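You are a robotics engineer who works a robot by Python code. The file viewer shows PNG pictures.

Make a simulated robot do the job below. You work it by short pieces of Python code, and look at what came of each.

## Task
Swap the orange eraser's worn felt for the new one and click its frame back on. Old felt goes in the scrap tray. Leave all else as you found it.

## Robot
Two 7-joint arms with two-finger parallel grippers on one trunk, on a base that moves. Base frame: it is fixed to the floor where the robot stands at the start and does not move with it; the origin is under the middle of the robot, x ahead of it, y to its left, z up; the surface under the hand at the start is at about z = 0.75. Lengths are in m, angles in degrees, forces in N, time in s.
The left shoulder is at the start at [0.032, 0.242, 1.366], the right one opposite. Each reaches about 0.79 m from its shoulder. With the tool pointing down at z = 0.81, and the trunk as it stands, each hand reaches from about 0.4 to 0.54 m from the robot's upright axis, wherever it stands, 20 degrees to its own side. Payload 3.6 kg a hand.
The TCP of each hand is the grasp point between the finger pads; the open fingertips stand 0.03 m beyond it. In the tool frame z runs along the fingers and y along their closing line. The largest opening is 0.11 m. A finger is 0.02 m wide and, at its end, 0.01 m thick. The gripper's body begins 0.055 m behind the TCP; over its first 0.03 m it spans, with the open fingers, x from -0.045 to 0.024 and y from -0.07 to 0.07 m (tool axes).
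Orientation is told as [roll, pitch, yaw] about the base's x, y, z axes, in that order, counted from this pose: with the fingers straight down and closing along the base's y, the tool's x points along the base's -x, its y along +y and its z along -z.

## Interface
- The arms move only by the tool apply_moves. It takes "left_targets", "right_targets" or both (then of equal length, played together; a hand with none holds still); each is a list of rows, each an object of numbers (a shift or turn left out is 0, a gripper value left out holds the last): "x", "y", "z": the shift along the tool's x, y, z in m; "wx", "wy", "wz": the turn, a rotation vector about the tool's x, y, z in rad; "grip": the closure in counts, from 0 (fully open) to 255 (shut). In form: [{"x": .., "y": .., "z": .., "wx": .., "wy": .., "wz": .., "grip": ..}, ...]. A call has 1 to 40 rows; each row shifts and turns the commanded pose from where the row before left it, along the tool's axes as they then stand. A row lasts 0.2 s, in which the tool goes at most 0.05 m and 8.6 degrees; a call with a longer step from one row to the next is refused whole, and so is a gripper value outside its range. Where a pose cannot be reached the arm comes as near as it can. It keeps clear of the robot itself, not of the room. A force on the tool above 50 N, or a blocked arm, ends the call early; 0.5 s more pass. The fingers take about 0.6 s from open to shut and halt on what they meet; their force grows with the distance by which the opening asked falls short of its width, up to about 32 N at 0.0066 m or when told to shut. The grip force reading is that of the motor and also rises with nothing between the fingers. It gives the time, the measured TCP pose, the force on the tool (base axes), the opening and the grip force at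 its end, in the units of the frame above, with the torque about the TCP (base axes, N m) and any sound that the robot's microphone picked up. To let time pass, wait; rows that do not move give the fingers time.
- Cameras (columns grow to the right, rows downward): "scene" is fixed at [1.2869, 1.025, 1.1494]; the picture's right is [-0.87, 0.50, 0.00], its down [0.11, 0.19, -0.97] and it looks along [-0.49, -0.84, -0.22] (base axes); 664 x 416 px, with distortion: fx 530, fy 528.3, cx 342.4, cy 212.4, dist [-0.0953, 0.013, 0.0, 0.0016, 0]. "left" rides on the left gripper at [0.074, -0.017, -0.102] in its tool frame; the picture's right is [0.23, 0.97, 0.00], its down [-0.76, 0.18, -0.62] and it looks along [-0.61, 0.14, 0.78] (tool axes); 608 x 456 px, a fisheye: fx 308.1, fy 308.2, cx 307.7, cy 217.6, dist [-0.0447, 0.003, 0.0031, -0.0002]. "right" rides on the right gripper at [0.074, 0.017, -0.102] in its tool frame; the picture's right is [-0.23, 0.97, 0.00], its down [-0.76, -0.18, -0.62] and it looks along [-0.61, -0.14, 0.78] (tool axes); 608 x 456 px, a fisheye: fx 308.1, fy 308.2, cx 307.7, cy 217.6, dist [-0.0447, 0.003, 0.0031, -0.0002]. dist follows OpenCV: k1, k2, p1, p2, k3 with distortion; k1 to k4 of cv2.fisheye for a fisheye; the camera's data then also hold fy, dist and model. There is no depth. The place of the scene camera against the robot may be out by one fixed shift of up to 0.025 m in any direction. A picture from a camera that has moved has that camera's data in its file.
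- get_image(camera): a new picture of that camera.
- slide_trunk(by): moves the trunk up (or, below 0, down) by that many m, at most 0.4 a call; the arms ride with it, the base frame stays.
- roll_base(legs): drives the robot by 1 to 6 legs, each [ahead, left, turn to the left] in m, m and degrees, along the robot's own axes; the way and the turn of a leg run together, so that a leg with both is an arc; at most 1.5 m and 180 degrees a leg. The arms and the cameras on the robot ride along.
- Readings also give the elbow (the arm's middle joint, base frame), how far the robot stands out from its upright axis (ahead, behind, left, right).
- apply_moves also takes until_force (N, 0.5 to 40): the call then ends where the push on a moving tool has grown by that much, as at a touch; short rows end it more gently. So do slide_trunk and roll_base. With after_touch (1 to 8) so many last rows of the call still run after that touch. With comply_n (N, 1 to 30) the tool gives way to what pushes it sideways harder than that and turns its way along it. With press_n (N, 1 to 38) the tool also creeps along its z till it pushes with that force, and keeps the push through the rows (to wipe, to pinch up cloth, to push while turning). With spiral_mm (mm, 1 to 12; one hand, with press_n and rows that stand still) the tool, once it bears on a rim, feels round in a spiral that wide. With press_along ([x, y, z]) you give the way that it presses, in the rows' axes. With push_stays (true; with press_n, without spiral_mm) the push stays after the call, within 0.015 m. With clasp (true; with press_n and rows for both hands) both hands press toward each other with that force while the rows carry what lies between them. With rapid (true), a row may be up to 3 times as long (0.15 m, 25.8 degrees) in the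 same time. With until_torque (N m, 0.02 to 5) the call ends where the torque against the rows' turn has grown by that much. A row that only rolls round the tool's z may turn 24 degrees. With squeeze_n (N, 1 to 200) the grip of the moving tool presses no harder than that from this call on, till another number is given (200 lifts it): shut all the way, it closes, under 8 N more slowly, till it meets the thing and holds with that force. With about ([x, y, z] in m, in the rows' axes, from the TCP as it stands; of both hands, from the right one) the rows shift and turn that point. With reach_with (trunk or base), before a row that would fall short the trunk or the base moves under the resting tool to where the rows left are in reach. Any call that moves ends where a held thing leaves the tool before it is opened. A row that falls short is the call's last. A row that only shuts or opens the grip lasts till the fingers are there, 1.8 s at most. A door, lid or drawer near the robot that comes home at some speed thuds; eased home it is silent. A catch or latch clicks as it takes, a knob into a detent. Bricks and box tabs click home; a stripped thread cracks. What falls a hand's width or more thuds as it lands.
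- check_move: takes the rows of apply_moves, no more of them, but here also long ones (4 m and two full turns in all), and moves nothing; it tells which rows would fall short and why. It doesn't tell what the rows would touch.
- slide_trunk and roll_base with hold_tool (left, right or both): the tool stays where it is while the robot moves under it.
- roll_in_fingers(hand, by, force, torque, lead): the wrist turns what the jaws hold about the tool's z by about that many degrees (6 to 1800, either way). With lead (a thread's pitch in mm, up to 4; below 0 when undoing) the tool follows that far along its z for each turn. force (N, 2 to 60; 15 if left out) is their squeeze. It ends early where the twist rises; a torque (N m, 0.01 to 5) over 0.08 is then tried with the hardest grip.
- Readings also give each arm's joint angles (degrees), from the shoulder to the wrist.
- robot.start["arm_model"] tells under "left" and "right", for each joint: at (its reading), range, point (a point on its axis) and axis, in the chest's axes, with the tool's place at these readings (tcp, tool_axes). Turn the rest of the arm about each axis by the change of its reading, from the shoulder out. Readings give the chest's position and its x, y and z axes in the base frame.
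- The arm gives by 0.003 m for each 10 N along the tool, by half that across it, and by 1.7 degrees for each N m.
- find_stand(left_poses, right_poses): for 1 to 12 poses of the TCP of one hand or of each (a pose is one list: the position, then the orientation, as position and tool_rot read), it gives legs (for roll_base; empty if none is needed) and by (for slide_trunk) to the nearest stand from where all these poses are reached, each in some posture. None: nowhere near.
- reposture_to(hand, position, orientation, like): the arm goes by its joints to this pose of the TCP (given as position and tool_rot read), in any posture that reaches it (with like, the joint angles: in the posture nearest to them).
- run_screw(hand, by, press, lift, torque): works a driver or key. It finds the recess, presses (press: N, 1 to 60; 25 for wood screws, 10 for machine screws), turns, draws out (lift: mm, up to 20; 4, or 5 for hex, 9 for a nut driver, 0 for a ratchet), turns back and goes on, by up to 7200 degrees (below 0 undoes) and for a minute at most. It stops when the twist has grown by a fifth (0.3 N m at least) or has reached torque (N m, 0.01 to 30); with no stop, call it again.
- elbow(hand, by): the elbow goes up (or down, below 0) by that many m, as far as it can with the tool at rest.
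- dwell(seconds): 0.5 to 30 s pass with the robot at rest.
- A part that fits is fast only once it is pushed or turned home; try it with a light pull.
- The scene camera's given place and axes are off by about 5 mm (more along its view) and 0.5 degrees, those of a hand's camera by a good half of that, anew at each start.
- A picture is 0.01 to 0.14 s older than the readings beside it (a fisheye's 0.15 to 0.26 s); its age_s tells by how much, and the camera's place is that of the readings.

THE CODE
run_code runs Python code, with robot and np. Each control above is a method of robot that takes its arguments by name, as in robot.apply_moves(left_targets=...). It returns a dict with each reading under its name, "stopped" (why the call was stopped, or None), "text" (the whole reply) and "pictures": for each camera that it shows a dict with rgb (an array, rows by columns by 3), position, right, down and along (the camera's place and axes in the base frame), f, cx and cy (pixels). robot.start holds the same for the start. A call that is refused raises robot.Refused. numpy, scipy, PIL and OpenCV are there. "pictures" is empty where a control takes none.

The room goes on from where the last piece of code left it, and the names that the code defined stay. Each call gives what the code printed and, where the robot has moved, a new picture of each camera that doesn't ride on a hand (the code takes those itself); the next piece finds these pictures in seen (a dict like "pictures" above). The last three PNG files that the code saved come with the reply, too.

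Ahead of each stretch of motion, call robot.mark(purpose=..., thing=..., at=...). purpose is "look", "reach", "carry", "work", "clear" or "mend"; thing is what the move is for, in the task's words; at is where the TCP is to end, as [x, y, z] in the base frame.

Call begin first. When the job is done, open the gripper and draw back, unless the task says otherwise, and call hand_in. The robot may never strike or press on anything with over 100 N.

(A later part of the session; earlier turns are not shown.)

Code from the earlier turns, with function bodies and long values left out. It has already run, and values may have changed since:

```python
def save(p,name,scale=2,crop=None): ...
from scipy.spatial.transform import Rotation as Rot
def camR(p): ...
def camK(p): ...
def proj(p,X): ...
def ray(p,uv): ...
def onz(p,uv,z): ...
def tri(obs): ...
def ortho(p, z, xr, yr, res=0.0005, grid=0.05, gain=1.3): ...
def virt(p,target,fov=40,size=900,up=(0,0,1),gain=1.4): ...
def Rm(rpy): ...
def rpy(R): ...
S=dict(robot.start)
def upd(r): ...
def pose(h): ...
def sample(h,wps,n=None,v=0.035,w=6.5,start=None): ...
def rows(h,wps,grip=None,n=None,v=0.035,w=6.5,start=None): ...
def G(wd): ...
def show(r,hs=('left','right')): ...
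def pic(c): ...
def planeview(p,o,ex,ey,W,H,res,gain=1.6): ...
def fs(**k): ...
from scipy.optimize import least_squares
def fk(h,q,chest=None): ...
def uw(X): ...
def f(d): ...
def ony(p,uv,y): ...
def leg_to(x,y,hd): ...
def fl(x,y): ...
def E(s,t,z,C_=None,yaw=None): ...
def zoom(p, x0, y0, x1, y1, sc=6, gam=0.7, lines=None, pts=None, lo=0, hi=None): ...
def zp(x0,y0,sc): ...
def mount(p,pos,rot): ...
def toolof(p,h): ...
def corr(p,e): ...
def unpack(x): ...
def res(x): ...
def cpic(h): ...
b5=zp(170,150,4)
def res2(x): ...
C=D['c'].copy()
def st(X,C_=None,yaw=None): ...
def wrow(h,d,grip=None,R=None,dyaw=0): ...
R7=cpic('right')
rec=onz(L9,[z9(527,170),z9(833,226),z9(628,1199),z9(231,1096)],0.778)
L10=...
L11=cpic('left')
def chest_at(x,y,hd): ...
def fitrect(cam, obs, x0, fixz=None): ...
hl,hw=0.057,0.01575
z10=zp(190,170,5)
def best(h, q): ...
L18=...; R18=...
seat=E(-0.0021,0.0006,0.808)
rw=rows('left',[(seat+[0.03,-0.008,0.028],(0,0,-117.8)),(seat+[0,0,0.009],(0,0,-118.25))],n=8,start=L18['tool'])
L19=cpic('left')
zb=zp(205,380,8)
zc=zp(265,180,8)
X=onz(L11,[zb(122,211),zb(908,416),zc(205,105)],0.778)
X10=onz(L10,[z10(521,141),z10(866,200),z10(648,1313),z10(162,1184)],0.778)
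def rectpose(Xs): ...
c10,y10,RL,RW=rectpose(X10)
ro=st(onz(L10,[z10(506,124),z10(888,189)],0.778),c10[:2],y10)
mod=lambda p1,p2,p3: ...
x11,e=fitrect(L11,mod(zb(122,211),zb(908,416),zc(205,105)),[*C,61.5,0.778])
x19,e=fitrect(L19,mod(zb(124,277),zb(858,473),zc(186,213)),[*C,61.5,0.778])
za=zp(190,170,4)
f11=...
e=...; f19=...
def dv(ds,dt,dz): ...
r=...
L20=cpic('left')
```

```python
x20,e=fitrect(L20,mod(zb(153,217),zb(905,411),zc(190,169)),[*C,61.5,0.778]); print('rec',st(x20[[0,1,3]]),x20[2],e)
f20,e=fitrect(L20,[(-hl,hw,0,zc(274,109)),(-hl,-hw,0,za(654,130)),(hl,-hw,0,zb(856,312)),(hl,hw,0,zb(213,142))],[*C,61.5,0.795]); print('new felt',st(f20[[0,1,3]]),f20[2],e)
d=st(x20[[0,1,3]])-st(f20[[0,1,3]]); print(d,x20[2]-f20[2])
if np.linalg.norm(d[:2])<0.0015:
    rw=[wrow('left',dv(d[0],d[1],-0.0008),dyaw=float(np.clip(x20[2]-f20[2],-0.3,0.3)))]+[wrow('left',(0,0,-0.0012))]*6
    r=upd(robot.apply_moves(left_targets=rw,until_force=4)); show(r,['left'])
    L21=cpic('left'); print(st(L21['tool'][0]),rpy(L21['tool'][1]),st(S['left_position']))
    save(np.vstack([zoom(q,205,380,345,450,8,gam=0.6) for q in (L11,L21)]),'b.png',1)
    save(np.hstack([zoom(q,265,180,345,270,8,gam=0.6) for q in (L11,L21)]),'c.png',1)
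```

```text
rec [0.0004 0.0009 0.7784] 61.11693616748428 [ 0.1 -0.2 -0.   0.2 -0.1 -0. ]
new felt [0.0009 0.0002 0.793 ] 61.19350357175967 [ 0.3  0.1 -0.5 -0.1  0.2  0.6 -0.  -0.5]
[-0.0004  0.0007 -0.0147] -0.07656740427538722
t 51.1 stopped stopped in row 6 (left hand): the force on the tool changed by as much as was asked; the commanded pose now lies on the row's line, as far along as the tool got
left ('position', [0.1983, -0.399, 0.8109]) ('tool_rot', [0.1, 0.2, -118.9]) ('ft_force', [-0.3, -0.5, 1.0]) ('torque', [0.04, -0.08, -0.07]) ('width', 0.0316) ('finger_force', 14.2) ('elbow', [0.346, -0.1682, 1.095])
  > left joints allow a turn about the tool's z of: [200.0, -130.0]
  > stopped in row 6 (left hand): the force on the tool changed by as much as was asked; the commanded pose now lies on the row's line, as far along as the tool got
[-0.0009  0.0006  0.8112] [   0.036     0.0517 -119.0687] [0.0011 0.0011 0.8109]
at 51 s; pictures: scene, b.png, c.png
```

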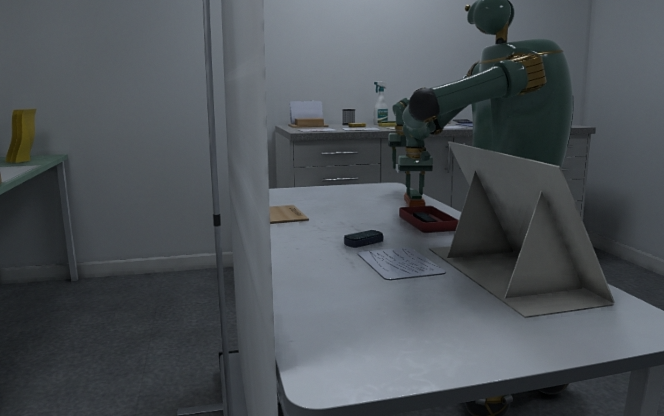

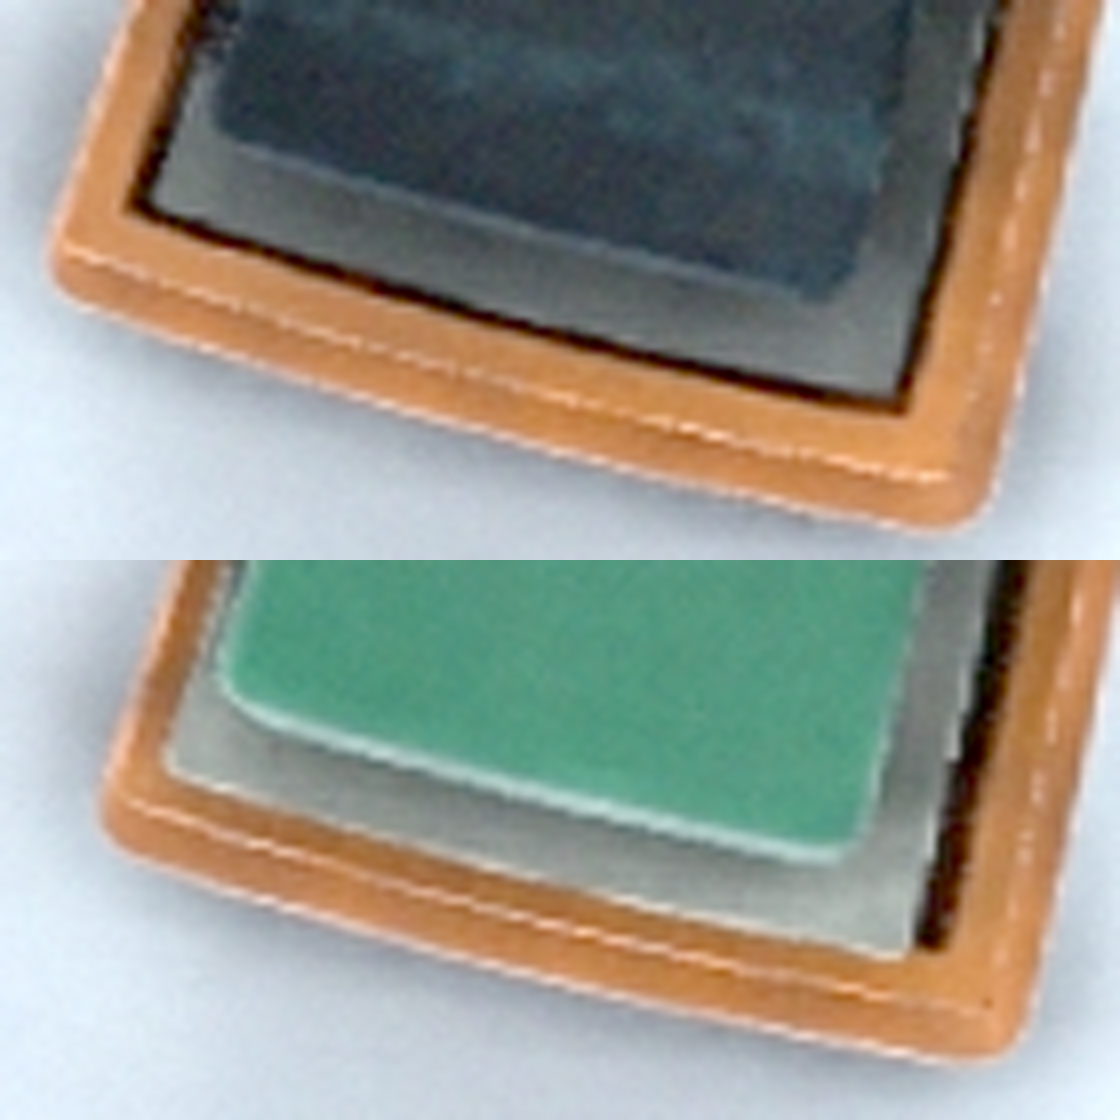

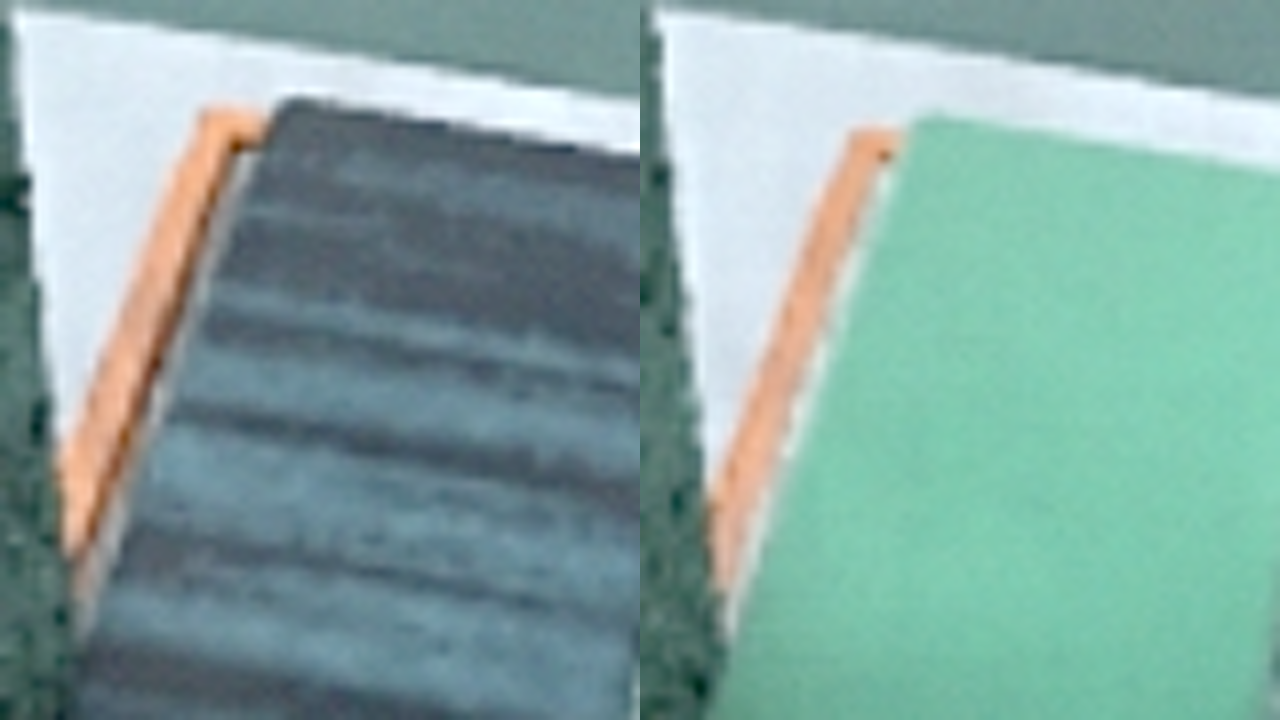

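```python
x21,e=fitrect(L21,[(RL/2,-RW/2,0,zb(946,392)),(ro[0,0],ro[0,1],0,zc(213,127))],[*C,61.5,0.778],fixz=0.7793); x21[3]=0.7793; print('rec',st(x21[[0,1,3]]),x21[2],e)
fobs=[(-hl,hw,0,zc(274,112)),(-hl,-hw,0,za(654,132)),(hl,-hw,0,zb(856,312)),(hl,hw,0,zb(213,142))]
f21,e=fitrect(L21,fobs,[*C,61.5,0.795]); print('new felt',st(f21[[0,1,3]]),f21[2],e)
d=st(x21[[0,1,3]])-st(f21[[0,1,3]]); print(d,x21[2]-f21[2])
robot.mark(purpose='carry',thing='new felt into the eraser body',at=seat.tolist())
r=upd(robot.apply_moves(left_targets=[wrow('left',dv(-0.0004,-0.0003,0.0007)),wrow('left',dv(-0.0012,-0.0010,0))])); show(r,['left'])
L22=cpic('left'); print(st(L22['tool'][0]),rpy(L22['tool'][1]),st(S['left_position']))
save(np.vstack([zoom(q,205,380,345,450,8,gam=0.6) for q in (L11,L22)]),'b.png',1)
save(np.hstack([zoom(q,265,180,345,270,8,gam=0.6) for q in (L11,L22)]),'c.png',1)
```

```text
rec [-0.0009 -0.0005  0.7793] 61.052343097115106 [ 0.   0.2 -0.  -0.4]
new felt [0.0008 0.0004 0.7903] 61.05619741210849 [ 0.3  0.1 -0.5  0.   0.4  0.6 -0.2 -0.6]
[-0.0017 -0.0009 -0.011 ] -0.003854314993382957
t 51.9 stopped None
left ('position', [0.1971, -0.399, 0.812]) ('tool_rot', [0.1, 0.1, -118.9]) ('ft_force', [0.2, -0.5, -0.8]) ('torque', [-0.01, -0.02, 0.0]) ('width', 0.0316) ('finger_force', 14.2) ('elbow', [0.3448, -0.1672, 1.0965])
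  > left joints allow a turn about the tool's z of: [200.0, -130.0]
[-0.0016 -0.0012  0.8121] [   0.0717    0.0661 -118.9922] [0.0005 0.0001 0.812 ]
at 52 s; pictures: scene, b.png, c.png
```

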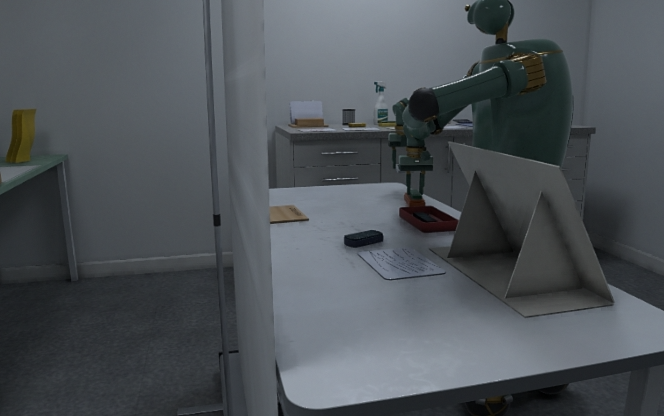

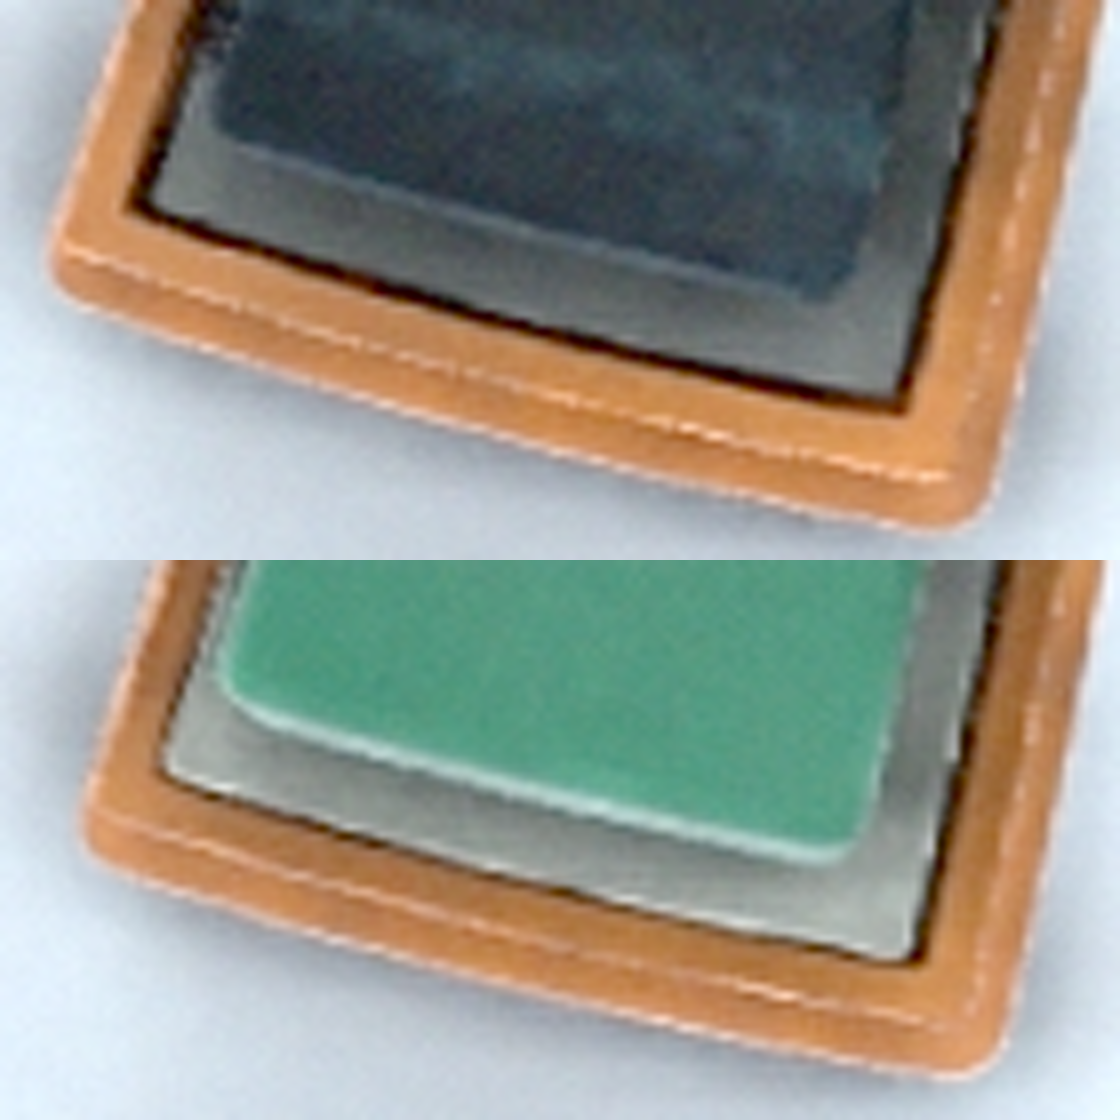

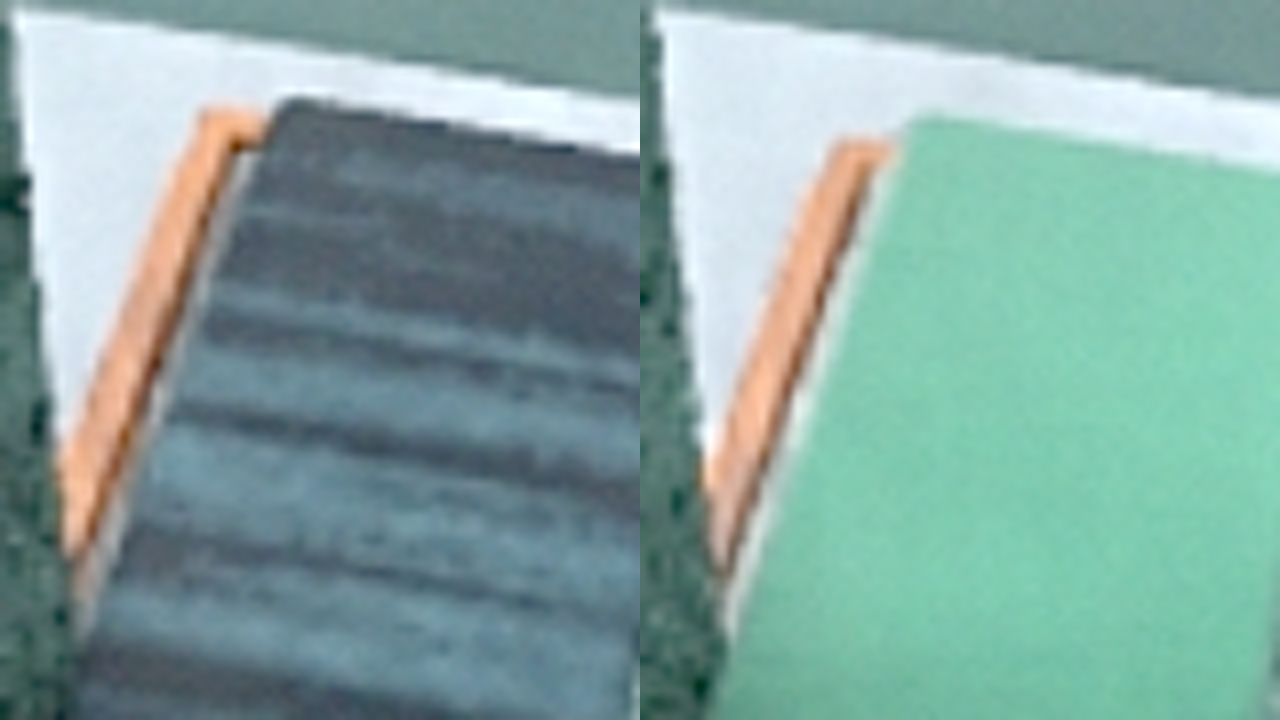

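```python
rw=[wrow('left',dv(-0.0007,-0.0003,-0.0005))]+[wrow('left',(0,0,-0.0012))]*4
r=upd(robot.apply_moves(left_targets=rw,until_force=4)); show(r,['left'])
L23=cpic('left'); print(st(L23['tool'][0]),rpy(L23['tool'][1]),st(S['left_position']))
save(np.vstack([zoom(q,205,380,345,450,8,gam=0.6) for q in (L11,L23)]),'b.png',1)
save(np.hstack([zoom(q,265,180,345,270,8,gam=0.6) for q in (L11,L23)]),'c.png',1)
```

```text
t 53.5 stopped stopped in row 5 (left hand): the force on the tool changed by as much as was asked; the commanded pose now lies on the row's line, as far along as the tool got
left ('position', [0.1952, -0.4006, 0.8094]) ('tool_rot', [0.0, 0.0, -119.0]) ('ft_force', [-0.7, 0.7, 2.9]) ('torque', [-0.05, 0.09, -0.01]) ('width', 0.0316) ('finger_force', 14.6) ('elbow', [0.3458, -0.1712, 1.092])
  > left joints allow a turn about the tool's z of: [200.0, -130.0]
  > stopped in row 5 (left hand): the force on the tool changed by as much as was asked; the commanded pose now lies on the row's line, as far along as the tool got
[-0.0025 -0.0006  0.8095] [  -0.11     -0.0626 -118.9289] [-0.0018 -0.0009  0.8094]
at 53 s; pictures: scene, b.png, c.png
```

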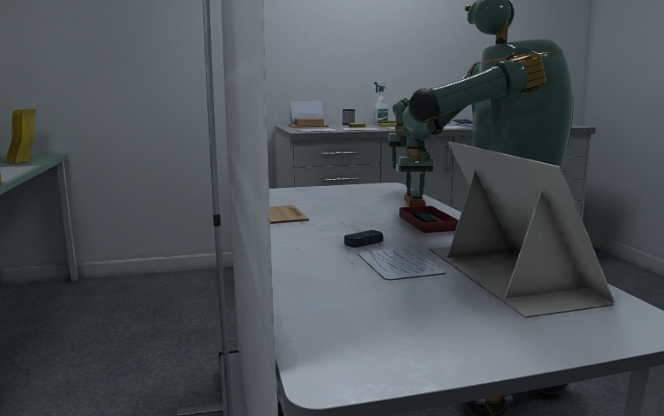

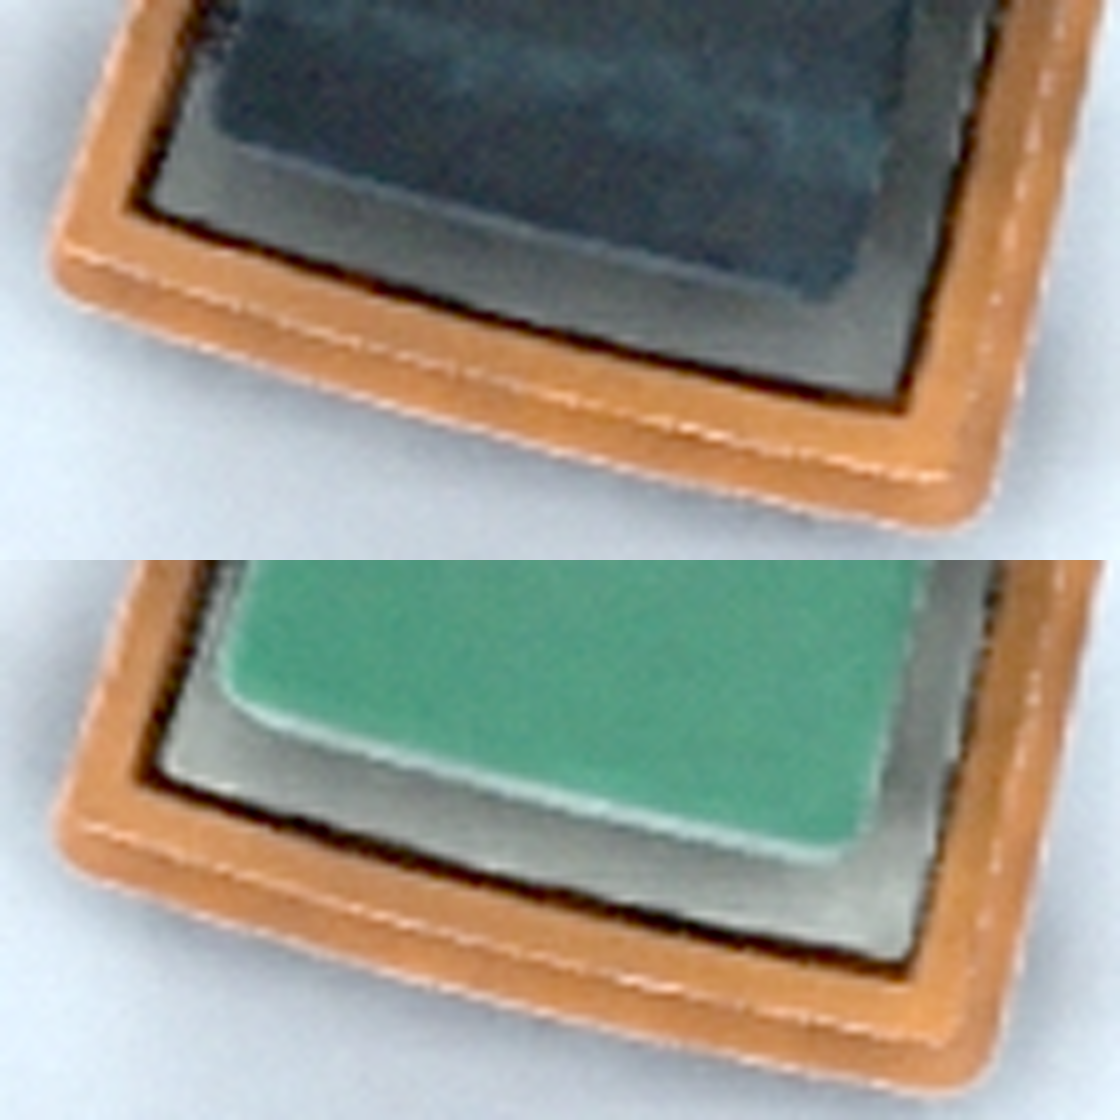

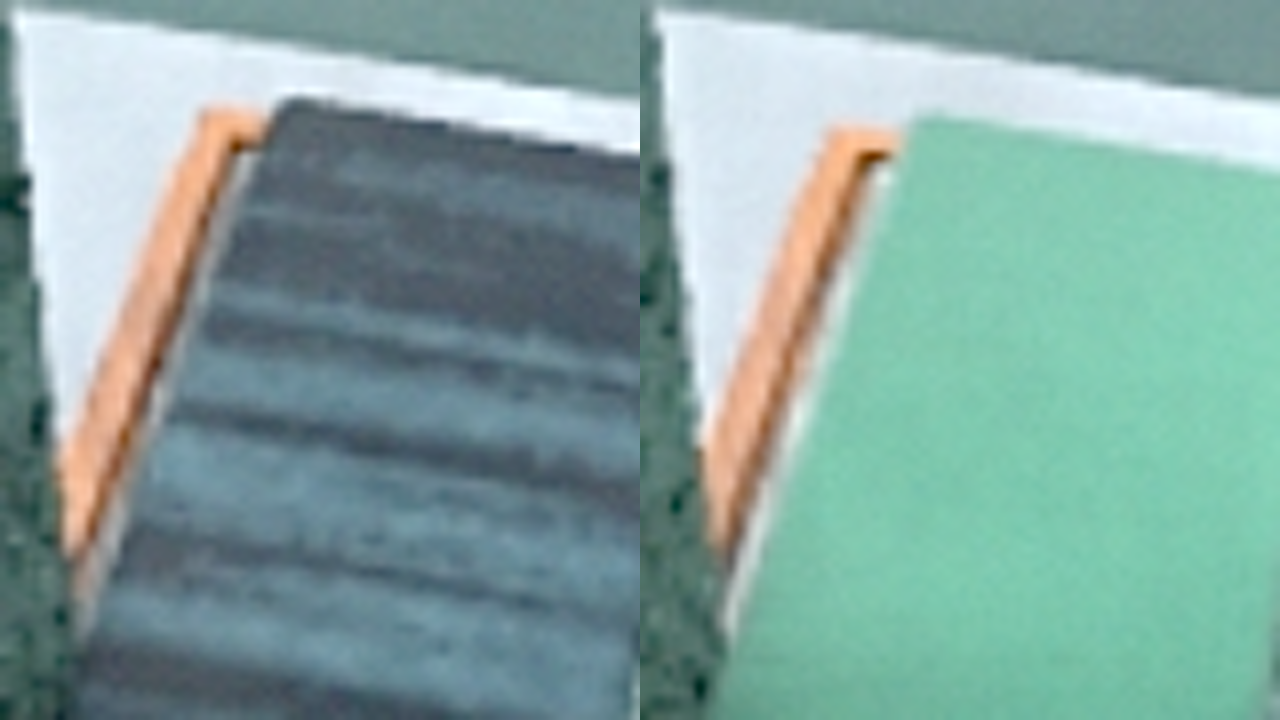

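```python
robot.mark(purpose='clear',thing='new felt',at=S['left_position'])
r=upd(robot.apply_moves(left_targets=[{'grip':G(0.05)}])); show(r,['left'])
L24=cpic('left'); print(st(L24['tool'][0]),rpy(L24['tool'][1]),st(S['left_position']))
save(zoom(L24,190,170,410,456,4),'a.png',1)
save(np.vstack([zoom(q,205,380,345,450,8,gam=0.6) for q in (L10,L24)]),'b.png',1)
save(np.vstack([zoom(q,265,185,385,245,10,gam=0.8) for q in (L10,L24)]),'c.png',1)
```

```text
t 54.1 stopped None
left ('position', [0.1966, -0.3983, 0.8087]) ('tool_rot', [0.0, 0.0, -119.0]) ('ft_force', [-0.1, -0.7, -0.1]) ('torque', [0.02, -0.04, 0.01]) ('width', 0.0499) ('finger_force', 0.0) ('elbow', [0.3483, -0.1691, 1.0903])
  > left_mean force: [-0.24, 0.11, 0.42]
  > right_mean force: [-0.16, -0.08, 0.07]
  > left joints allow a turn about the tool's z of: [200.0, -130.0]
[-0.0015 -0.0008  0.81  ] [  -0.1314   -0.1917 -119.0681] [ 0.0009 -0.0007  0.8087]
at 54 s; pictures: scene, a.png, b.png, c.png
```

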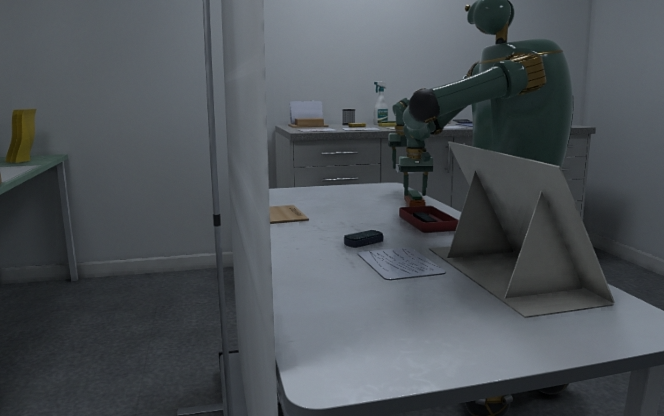

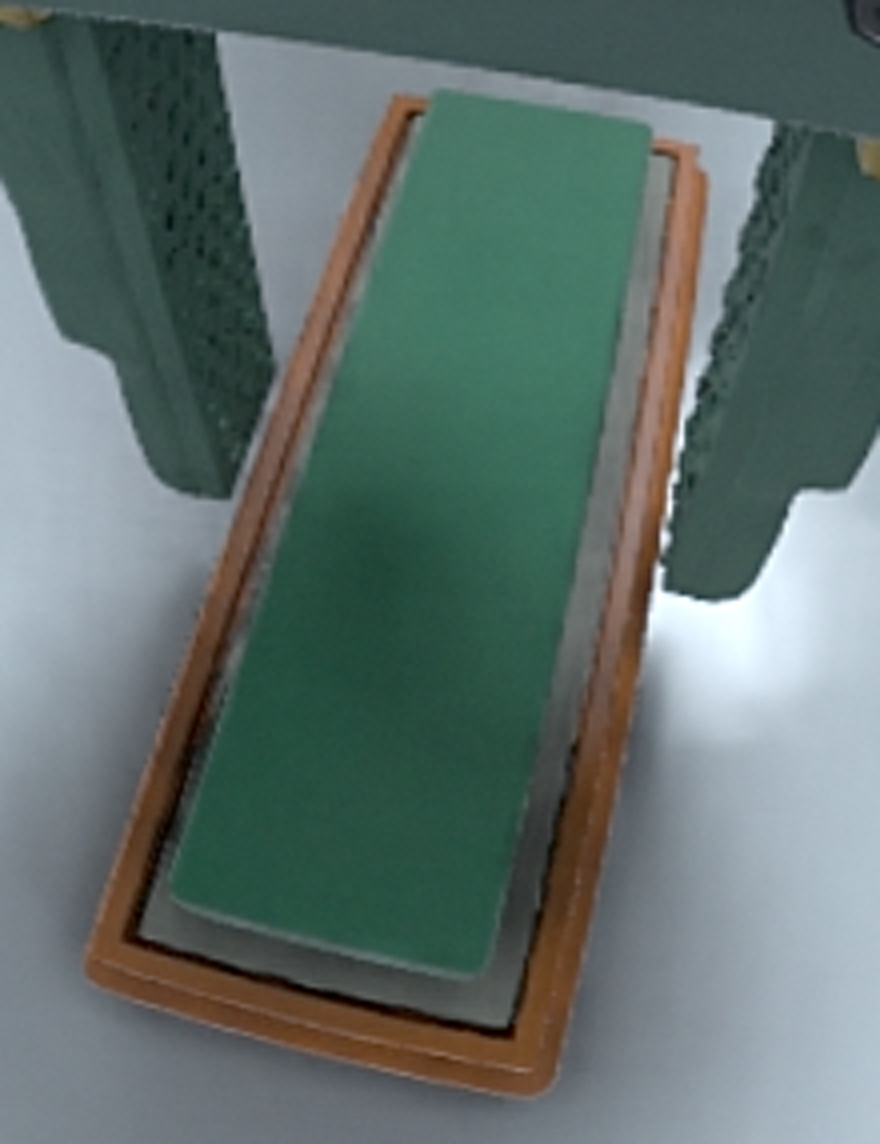

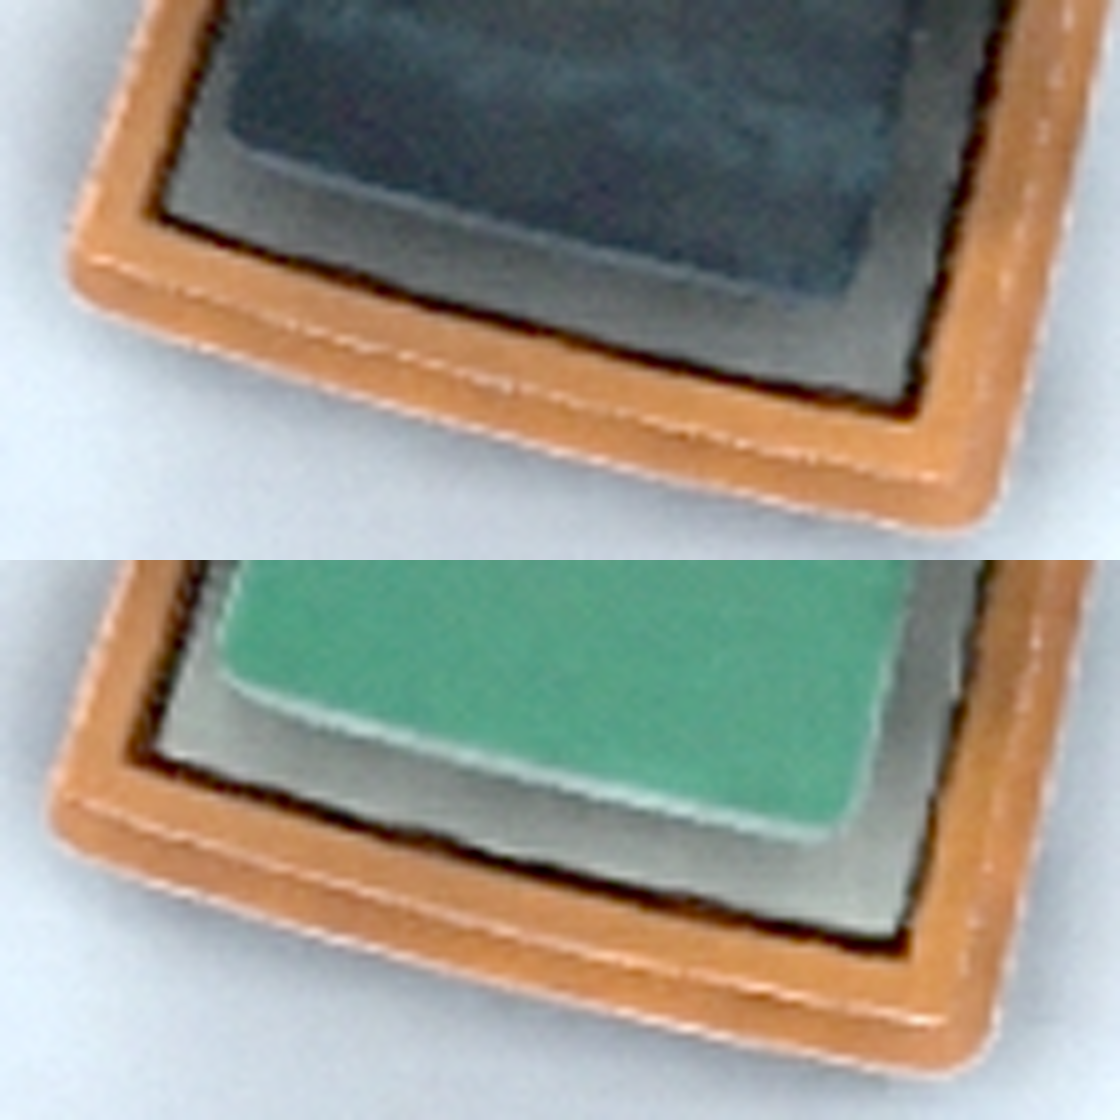

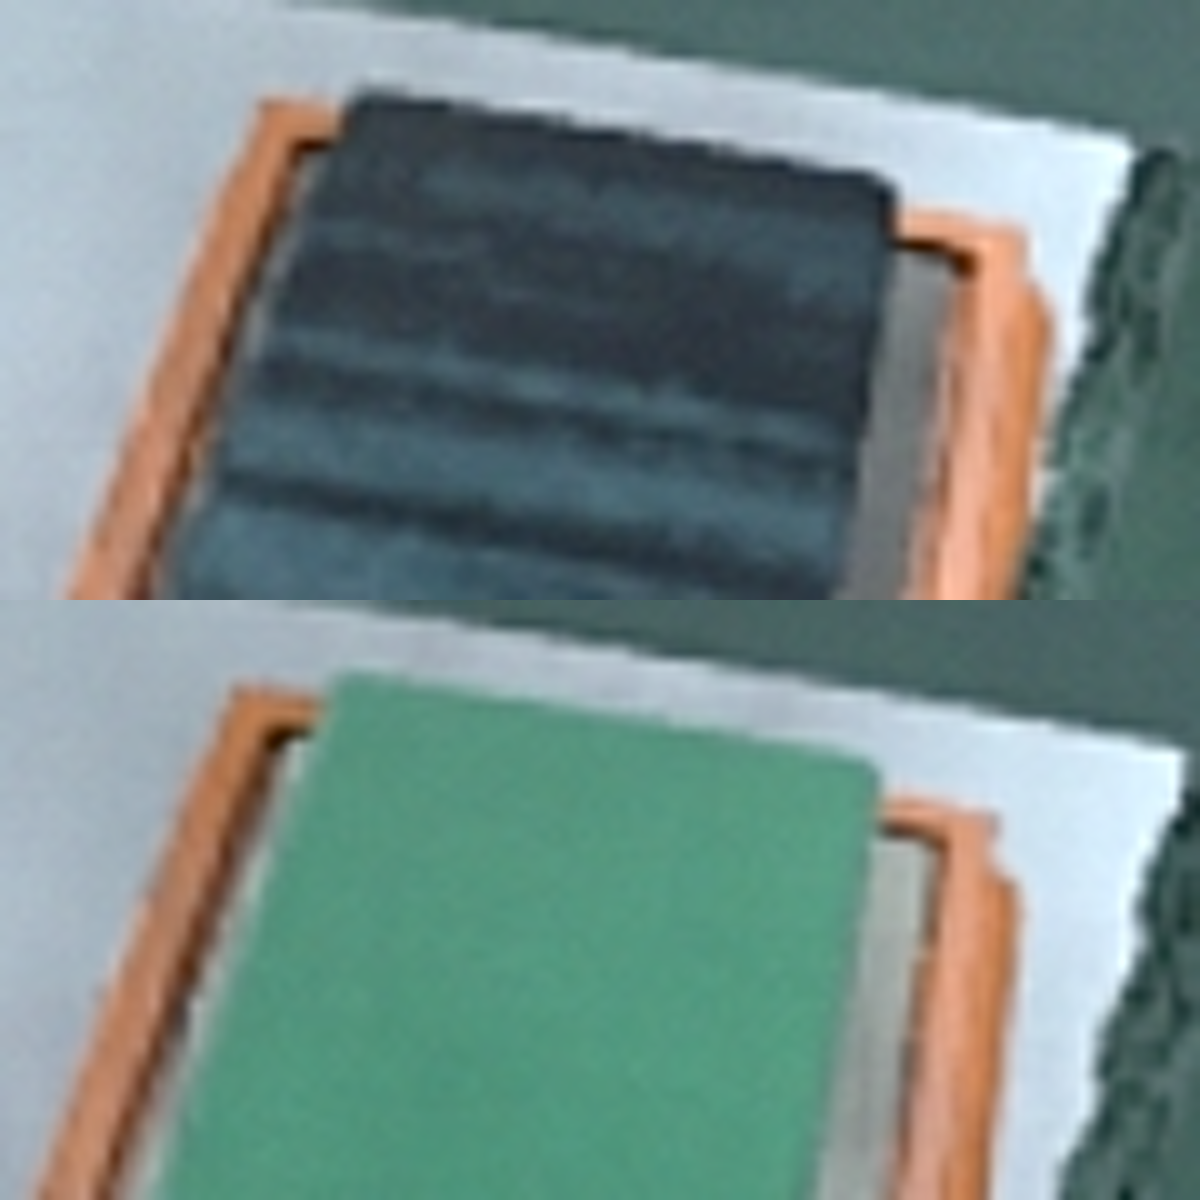

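```python
zd=zp(265,185,10)
B24,e=fitrect(L24,[(RL/2,RW/2,0,zb(122,200)),(RL/2,-RW/2,0,zb(908,400)),(-RL/2,RW/2,0,zd(272,122)),(-RL/2,-RW/2,0,zd(950,236)),(ro[0,0],ro[0,1],0,zd(233,84)),(ro[1,0],ro[1,1],0,zd(1000,215))],[*C,61.5,0.778]); print('body',st(B24[[0,1,3]]),B24[2],e)
F24,e=fitrect(L24,[(-hl,hw,0,zd(334,70)),(-hl,-hw,0,zd(884,162)),(hl,-hw,0,zb(848,290)),(hl,hw,0,zb(210,120))],[*C,61.5,0.788]); print('felt',st(F24[[0,1,3]]),F24[2],e)
# frame in the right hand
wl,ww=0.0579,0.0172; fl_,fw=0.0699,0.02815
FRobs=[(-wl,-ww,0,b5(444,965)),(-wl,ww,0,b5(789,882)),(wl,-ww,0,b5(299,163)),(wl,ww,0,b5(526,127)),(-fl_,-fw,0,b5(358,1091)),(-fl_,fw,0,b5(920,946))]
f,e=fitrect(R18,FRobs,[*R18['tool'][0][:2],62,0.847]); p,R=R18['tool']; print('frame in hand',R.T@(f[[0,1,3]]-p),f[2]-rpy(R)[2],e)
f7,e=fitrect(R7,[(-wl,-ww,0,b5(441,966)),(-wl,ww,0,b5(786,887)),(-fl_,-fw,0,b5(354,1093)),(-fl_,fw,0,b5(917,950))],[*C,62,0.78]); p7,R7_=R7['tool']; print('before',R7_.T@(f7[[0,1,3]]-p7),f7[2]-rpy(R7_)[2],e)
off=R.T@(f[[0,1,3]]-p); dyw=f[2]-rpy(R)[2]
Rt=Rm((0,0,B24[2]-dyw)); home=np.r_[B24[:2],0.7806]-Rt@off; print(st(home),rpy(Rt))
pl,Rl=pose('left')
n=12
rl=rows('left',[(pl+dv(0.004,0,0.025),None),(E(0.07,0,0.855),(0,-18,-119)),(E(0.125,0,0.855),(0,-35,-119))],n=n-2,grip=G(0.09))+[{},{}]
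rr=[{},{}]+rows('right',[(home+dv(-0.04,0,0.045),Rt),(home+[0,0,0.021],Rt)],n=n-2,start=best('right',R18))
c=robot.check_move(left_targets=rl,right_targets=rr)['text']; print(c)
if 'fall short' not in c and np.linalg.norm(st(home)-[-0.0085,0,0.802])<0.004:
    robot.mark(purpose='carry',thing="frame back onto the orange eraser",at=(home+[0,0,0.021]).tolist())
    r=upd(robot.apply_moves(left_targets=rl,right_targets=rr)); show(r)
    L25=cpic('left'); R25=cpic('right'); print(st(R25['tool'][0]),rpy(R25['tool'][1]))
    save(zoom(L25,220,230,400,400,7),'a.png',1); save(zoom(R25,170,150,450,456,4),'b.png',1)
```

```text
body [-0.0006 -0.0002  0.781 ] 60.94516806559763 [ 0.1  0.2 -0.1 -0.2  0.3  0.2 -0.1 -0.1 -0.3 -0.4  0.2  0.2]
felt [-0.0009 -0.0005  0.7897] 61.083380009584666 [-0.1 -0.1 -0.1 -0.  -0.1  0.5  0.3 -0.5]
frame in hand [-0.0091 -0.0005  0.0239] 0.15394621027905941 [-1.3  0.8  1.5  0.3  0.   0.9  0.4  1.1 -1.4 -0.6  1.  -1.8]
before [-0.0087  0.      0.0215] 0.04346740748835032 [-0.4  0.8  0.8  1.4 -0.2 -0.8 -0.2 -1.4]
[-0.0097 -0.0008  0.8045] [ 0.      0.     60.7912]
every row is in reach
t 57.0 stopped None
left ('position', [0.2534, -0.2903, 0.8549]) ('tool_rot', [0.1, -35.1, -119.1]) ('ft_force', [-0.3, 0.1, -0.8]) ('torque', [0.0, 0.03, 0.01]) ('width', 0.0901) ('finger_force', 0.0) ('elbow', [0.3296, 0.0795, 1.1041])
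right ('position', [0.1917, -0.4074, 0.8244]) ('tool_rot', [0.0, 0.1, 60.8]) ('ft_force', [-0.7, 0.2, -0.8]) ('torque', [0.01, -0.01, 0.0]) ('width', 0.0559) ('finger_force', 31.9) ('elbow', [-0.0069, -0.607, 0.9487])
  > left joints allow a turn about the tool's z of: [150.0, -180.0]
  > right joints allow a turn about the tool's z of: [130.0, -210.0]
[-0.0103 -0.      0.8247] [-0.0613  0.1013 60.6827]
at 57 s; pictures: scene, a.png, b.png
```

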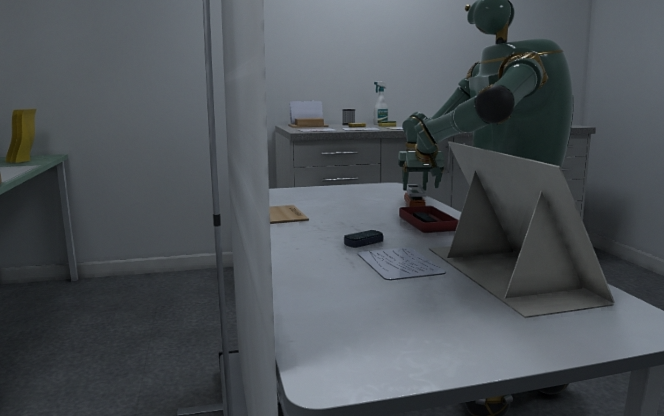

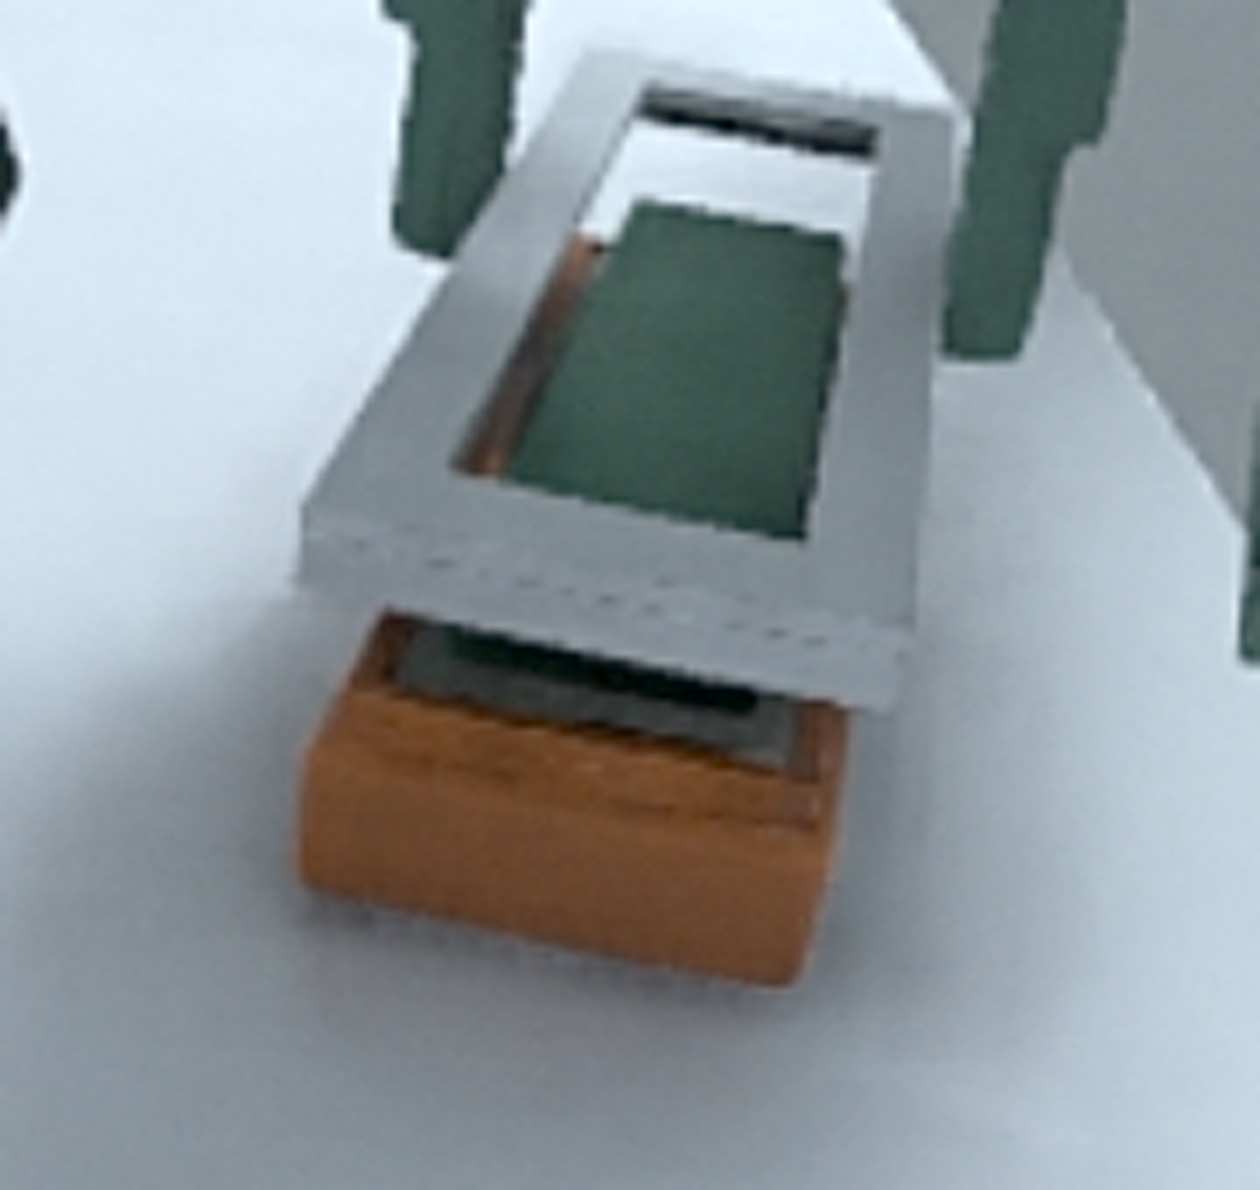

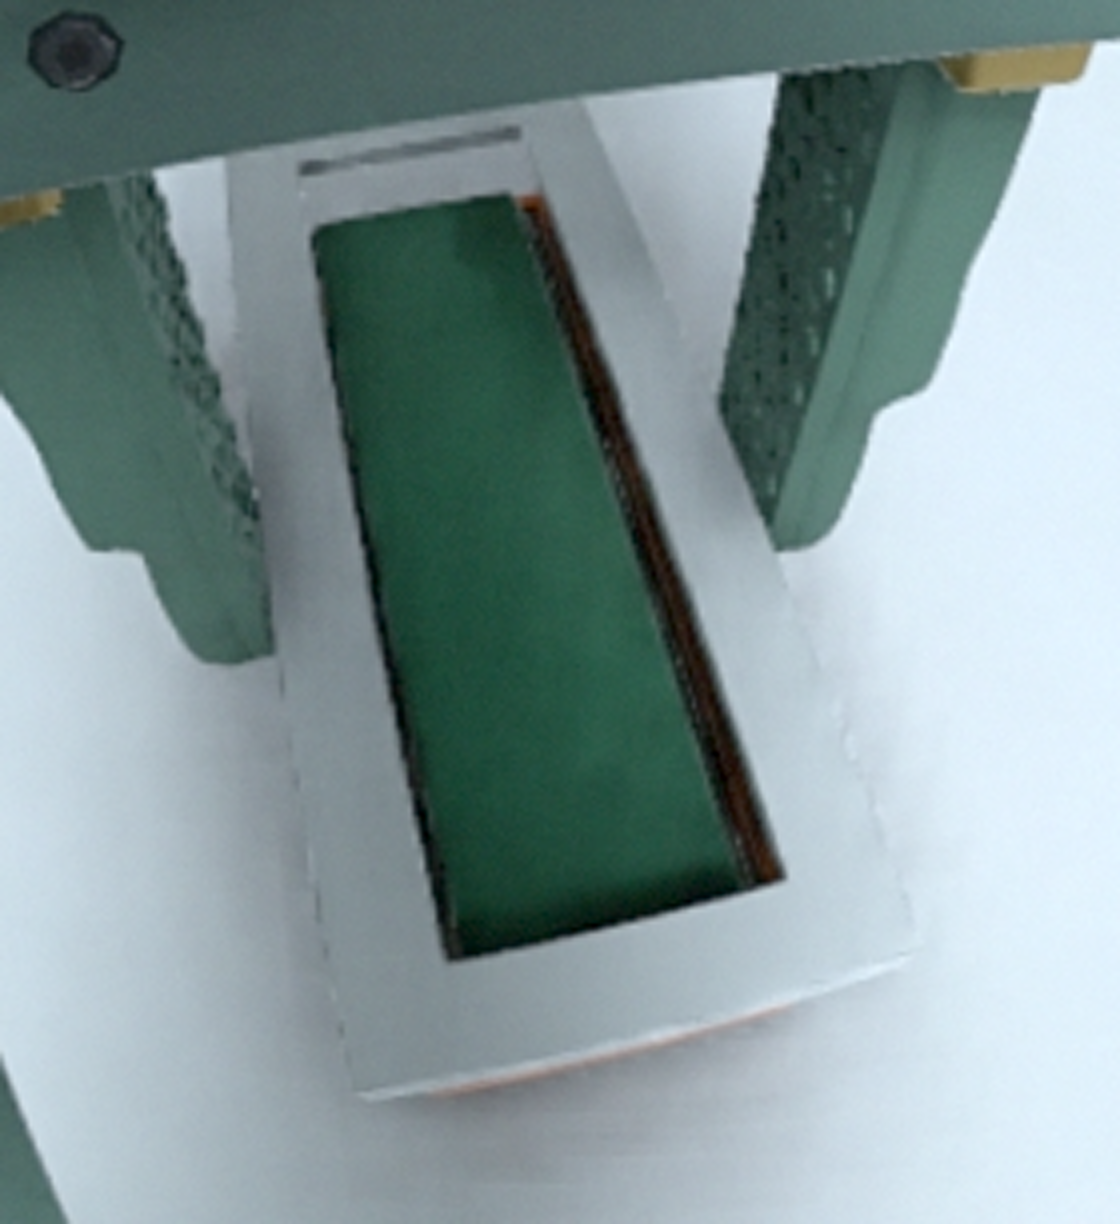

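```python
zl=zp(220,230,7)
FM={'ft':(fl_,fw,0),'fb':(fl_,fw,-0.0087),'w':(wl,ww,0)}
BM={'p':(hl,hw,0.0069),'b':(0.068,0.026,-0.0275),'r':(RL/2,RW/2,-0.002)}
def jointfit(Lc,Rc,ob,edges=[],z0=0.80):
    def P3(x,t,s1,s2):
        if t in FM:
            m=np.array(FM[t],float); 
            if t=='w': m[:2]+=x[16:18]
            return x[:3]+Rot.from_euler('xyz',x[3:6],degrees=True).apply([s1*m[0],-s2*m[1],m[2]])
        m=BM[t]; return E(s1*m[0]+(-0.0002 if t=='p' else 0),s2*m[1]+(-0.0003 if t=='p' else 0),x[8]+m[2],x[6:8],x[9])
    def f(x):
        cam={'L':corr(Lc,x[10:16]),'R':Rc}; o=[]
        for k,t,s1,s2,uv in ob: o+=list((proj(cam[k],P3(x,t,s1,s2))-uv)/0.5)
        for k,t,a1,a2,uv in edges:
            q=proj(cam[k],np.linspace(P3(x,t,*a1),P3(x,t,*a2),60)); i=min(np.argmin(np.linalg.norm(q-uv,axis=1)),58); d=q[i+1]-q[i]; d/=np.linalg.norm(d); w=np.array(uv)-q[i]; o.append((d[0]*w[1]-d[1]*w[0])/0.5)
        return np.r_[o,x[10:13]/0.0012,x[13:16]/0.003,x[16:18]/0.0004]
    q=least_squares(f,np.r_[C,z0,0,0,61,C,0.7806,61,np.zeros(8)],x_scale=np.r_[[.001]*3,1,1,1,[.001]*3,1,[.001]*8]); x=q.x
    print('frame',st(x[:3]),x[3:6],'body',st(x[6:9]),x[9],x[10:]); print((q.fun*0.5).round(1))
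    d=st(x[6:9])-st(x[:3]); print('to go',d,x[9]-x[5]); return d,x[9]-x[5],x
RF=[('R','w',-1,-1,b5(444,964)),('R','w',-1,1,b5(789,881)),('R','w',1,-1,b5(299,163)),('R','w',1,1,b5(524,126)),('R','ft',-1,-1,b5(358,1094)),('R','ft',-1,1,b5(920,948))]
ob=RF+[('L','ft',1,1,zl(303,503)),('L','ft',1,-1,zl(917,624)),('L','ft',-1,1,zl(592,50)),('L','ft',-1,-1,zl(955,108)),('L','fb',1,1,zl(295,583)),('L','fb',1,-1,zl(893,712)),
('L','w',1,1,zl(447,467)),('L','w',1,-1,zl(805,542)),('L','w',-1,1,zl(644,86)),('L','w',-1,-1,zl(879,123)),('L','p',-1,1,zl(636,200)),('L','p',-1,-1,zl(843,233)),('L','b',1,1,zl(298,887)),('L','b',1,-1,zl(795,991)),('L','r',1,1,zl(378,685)),('L','r',1,-1,zl(795,776)),
('R','p',1,-1,b5(312,230)),('R','p',1,1,b5(512,192))]
d,dy,x=jointfit(L25,R25,ob,[('R','p',(-1,-1),(1,-1),b5(460,940)),('R','p',(-1,1),(1,1),b5(735,875))])
```

```text
frame [-0.0014  0.0004  0.8015] [ 0.232   1.9572 60.8175] body [-0.0004  0.0007  0.7791] 61.296472267164575 [ 0.0001  0.0007  0.0019  0.0058  0.0028 -0.0003  0.0004  0.0001]
[-0.2  0.2  0.3  0.1  0.5 -0.   0.2 -0.1  0.2  0.3 -0.4 -0.5  0.1 -0.2  0.7 -0.5  0.9  0.5 -0.2 -0.6 -0.3  0.1  0.   1.1 -0.  -0.4 -0.1  0.1  0.   0.4 -0.2
 -0.4  0.5 -0.3 -0.3 -1.1  0.2 -1.1  0.  -1.5 -0.9  1.2 -0.2  2.1 -0.8  0.5  0.3 -0.3 -0.3  0.3  0.   0.3  0.8  1.   0.5 -0.   0.5  0.2]
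to go [ 0.001   0.0002 -0.0224] 0.4789973392602249
at 57 s; pictures: none, as the robot has not moved
```

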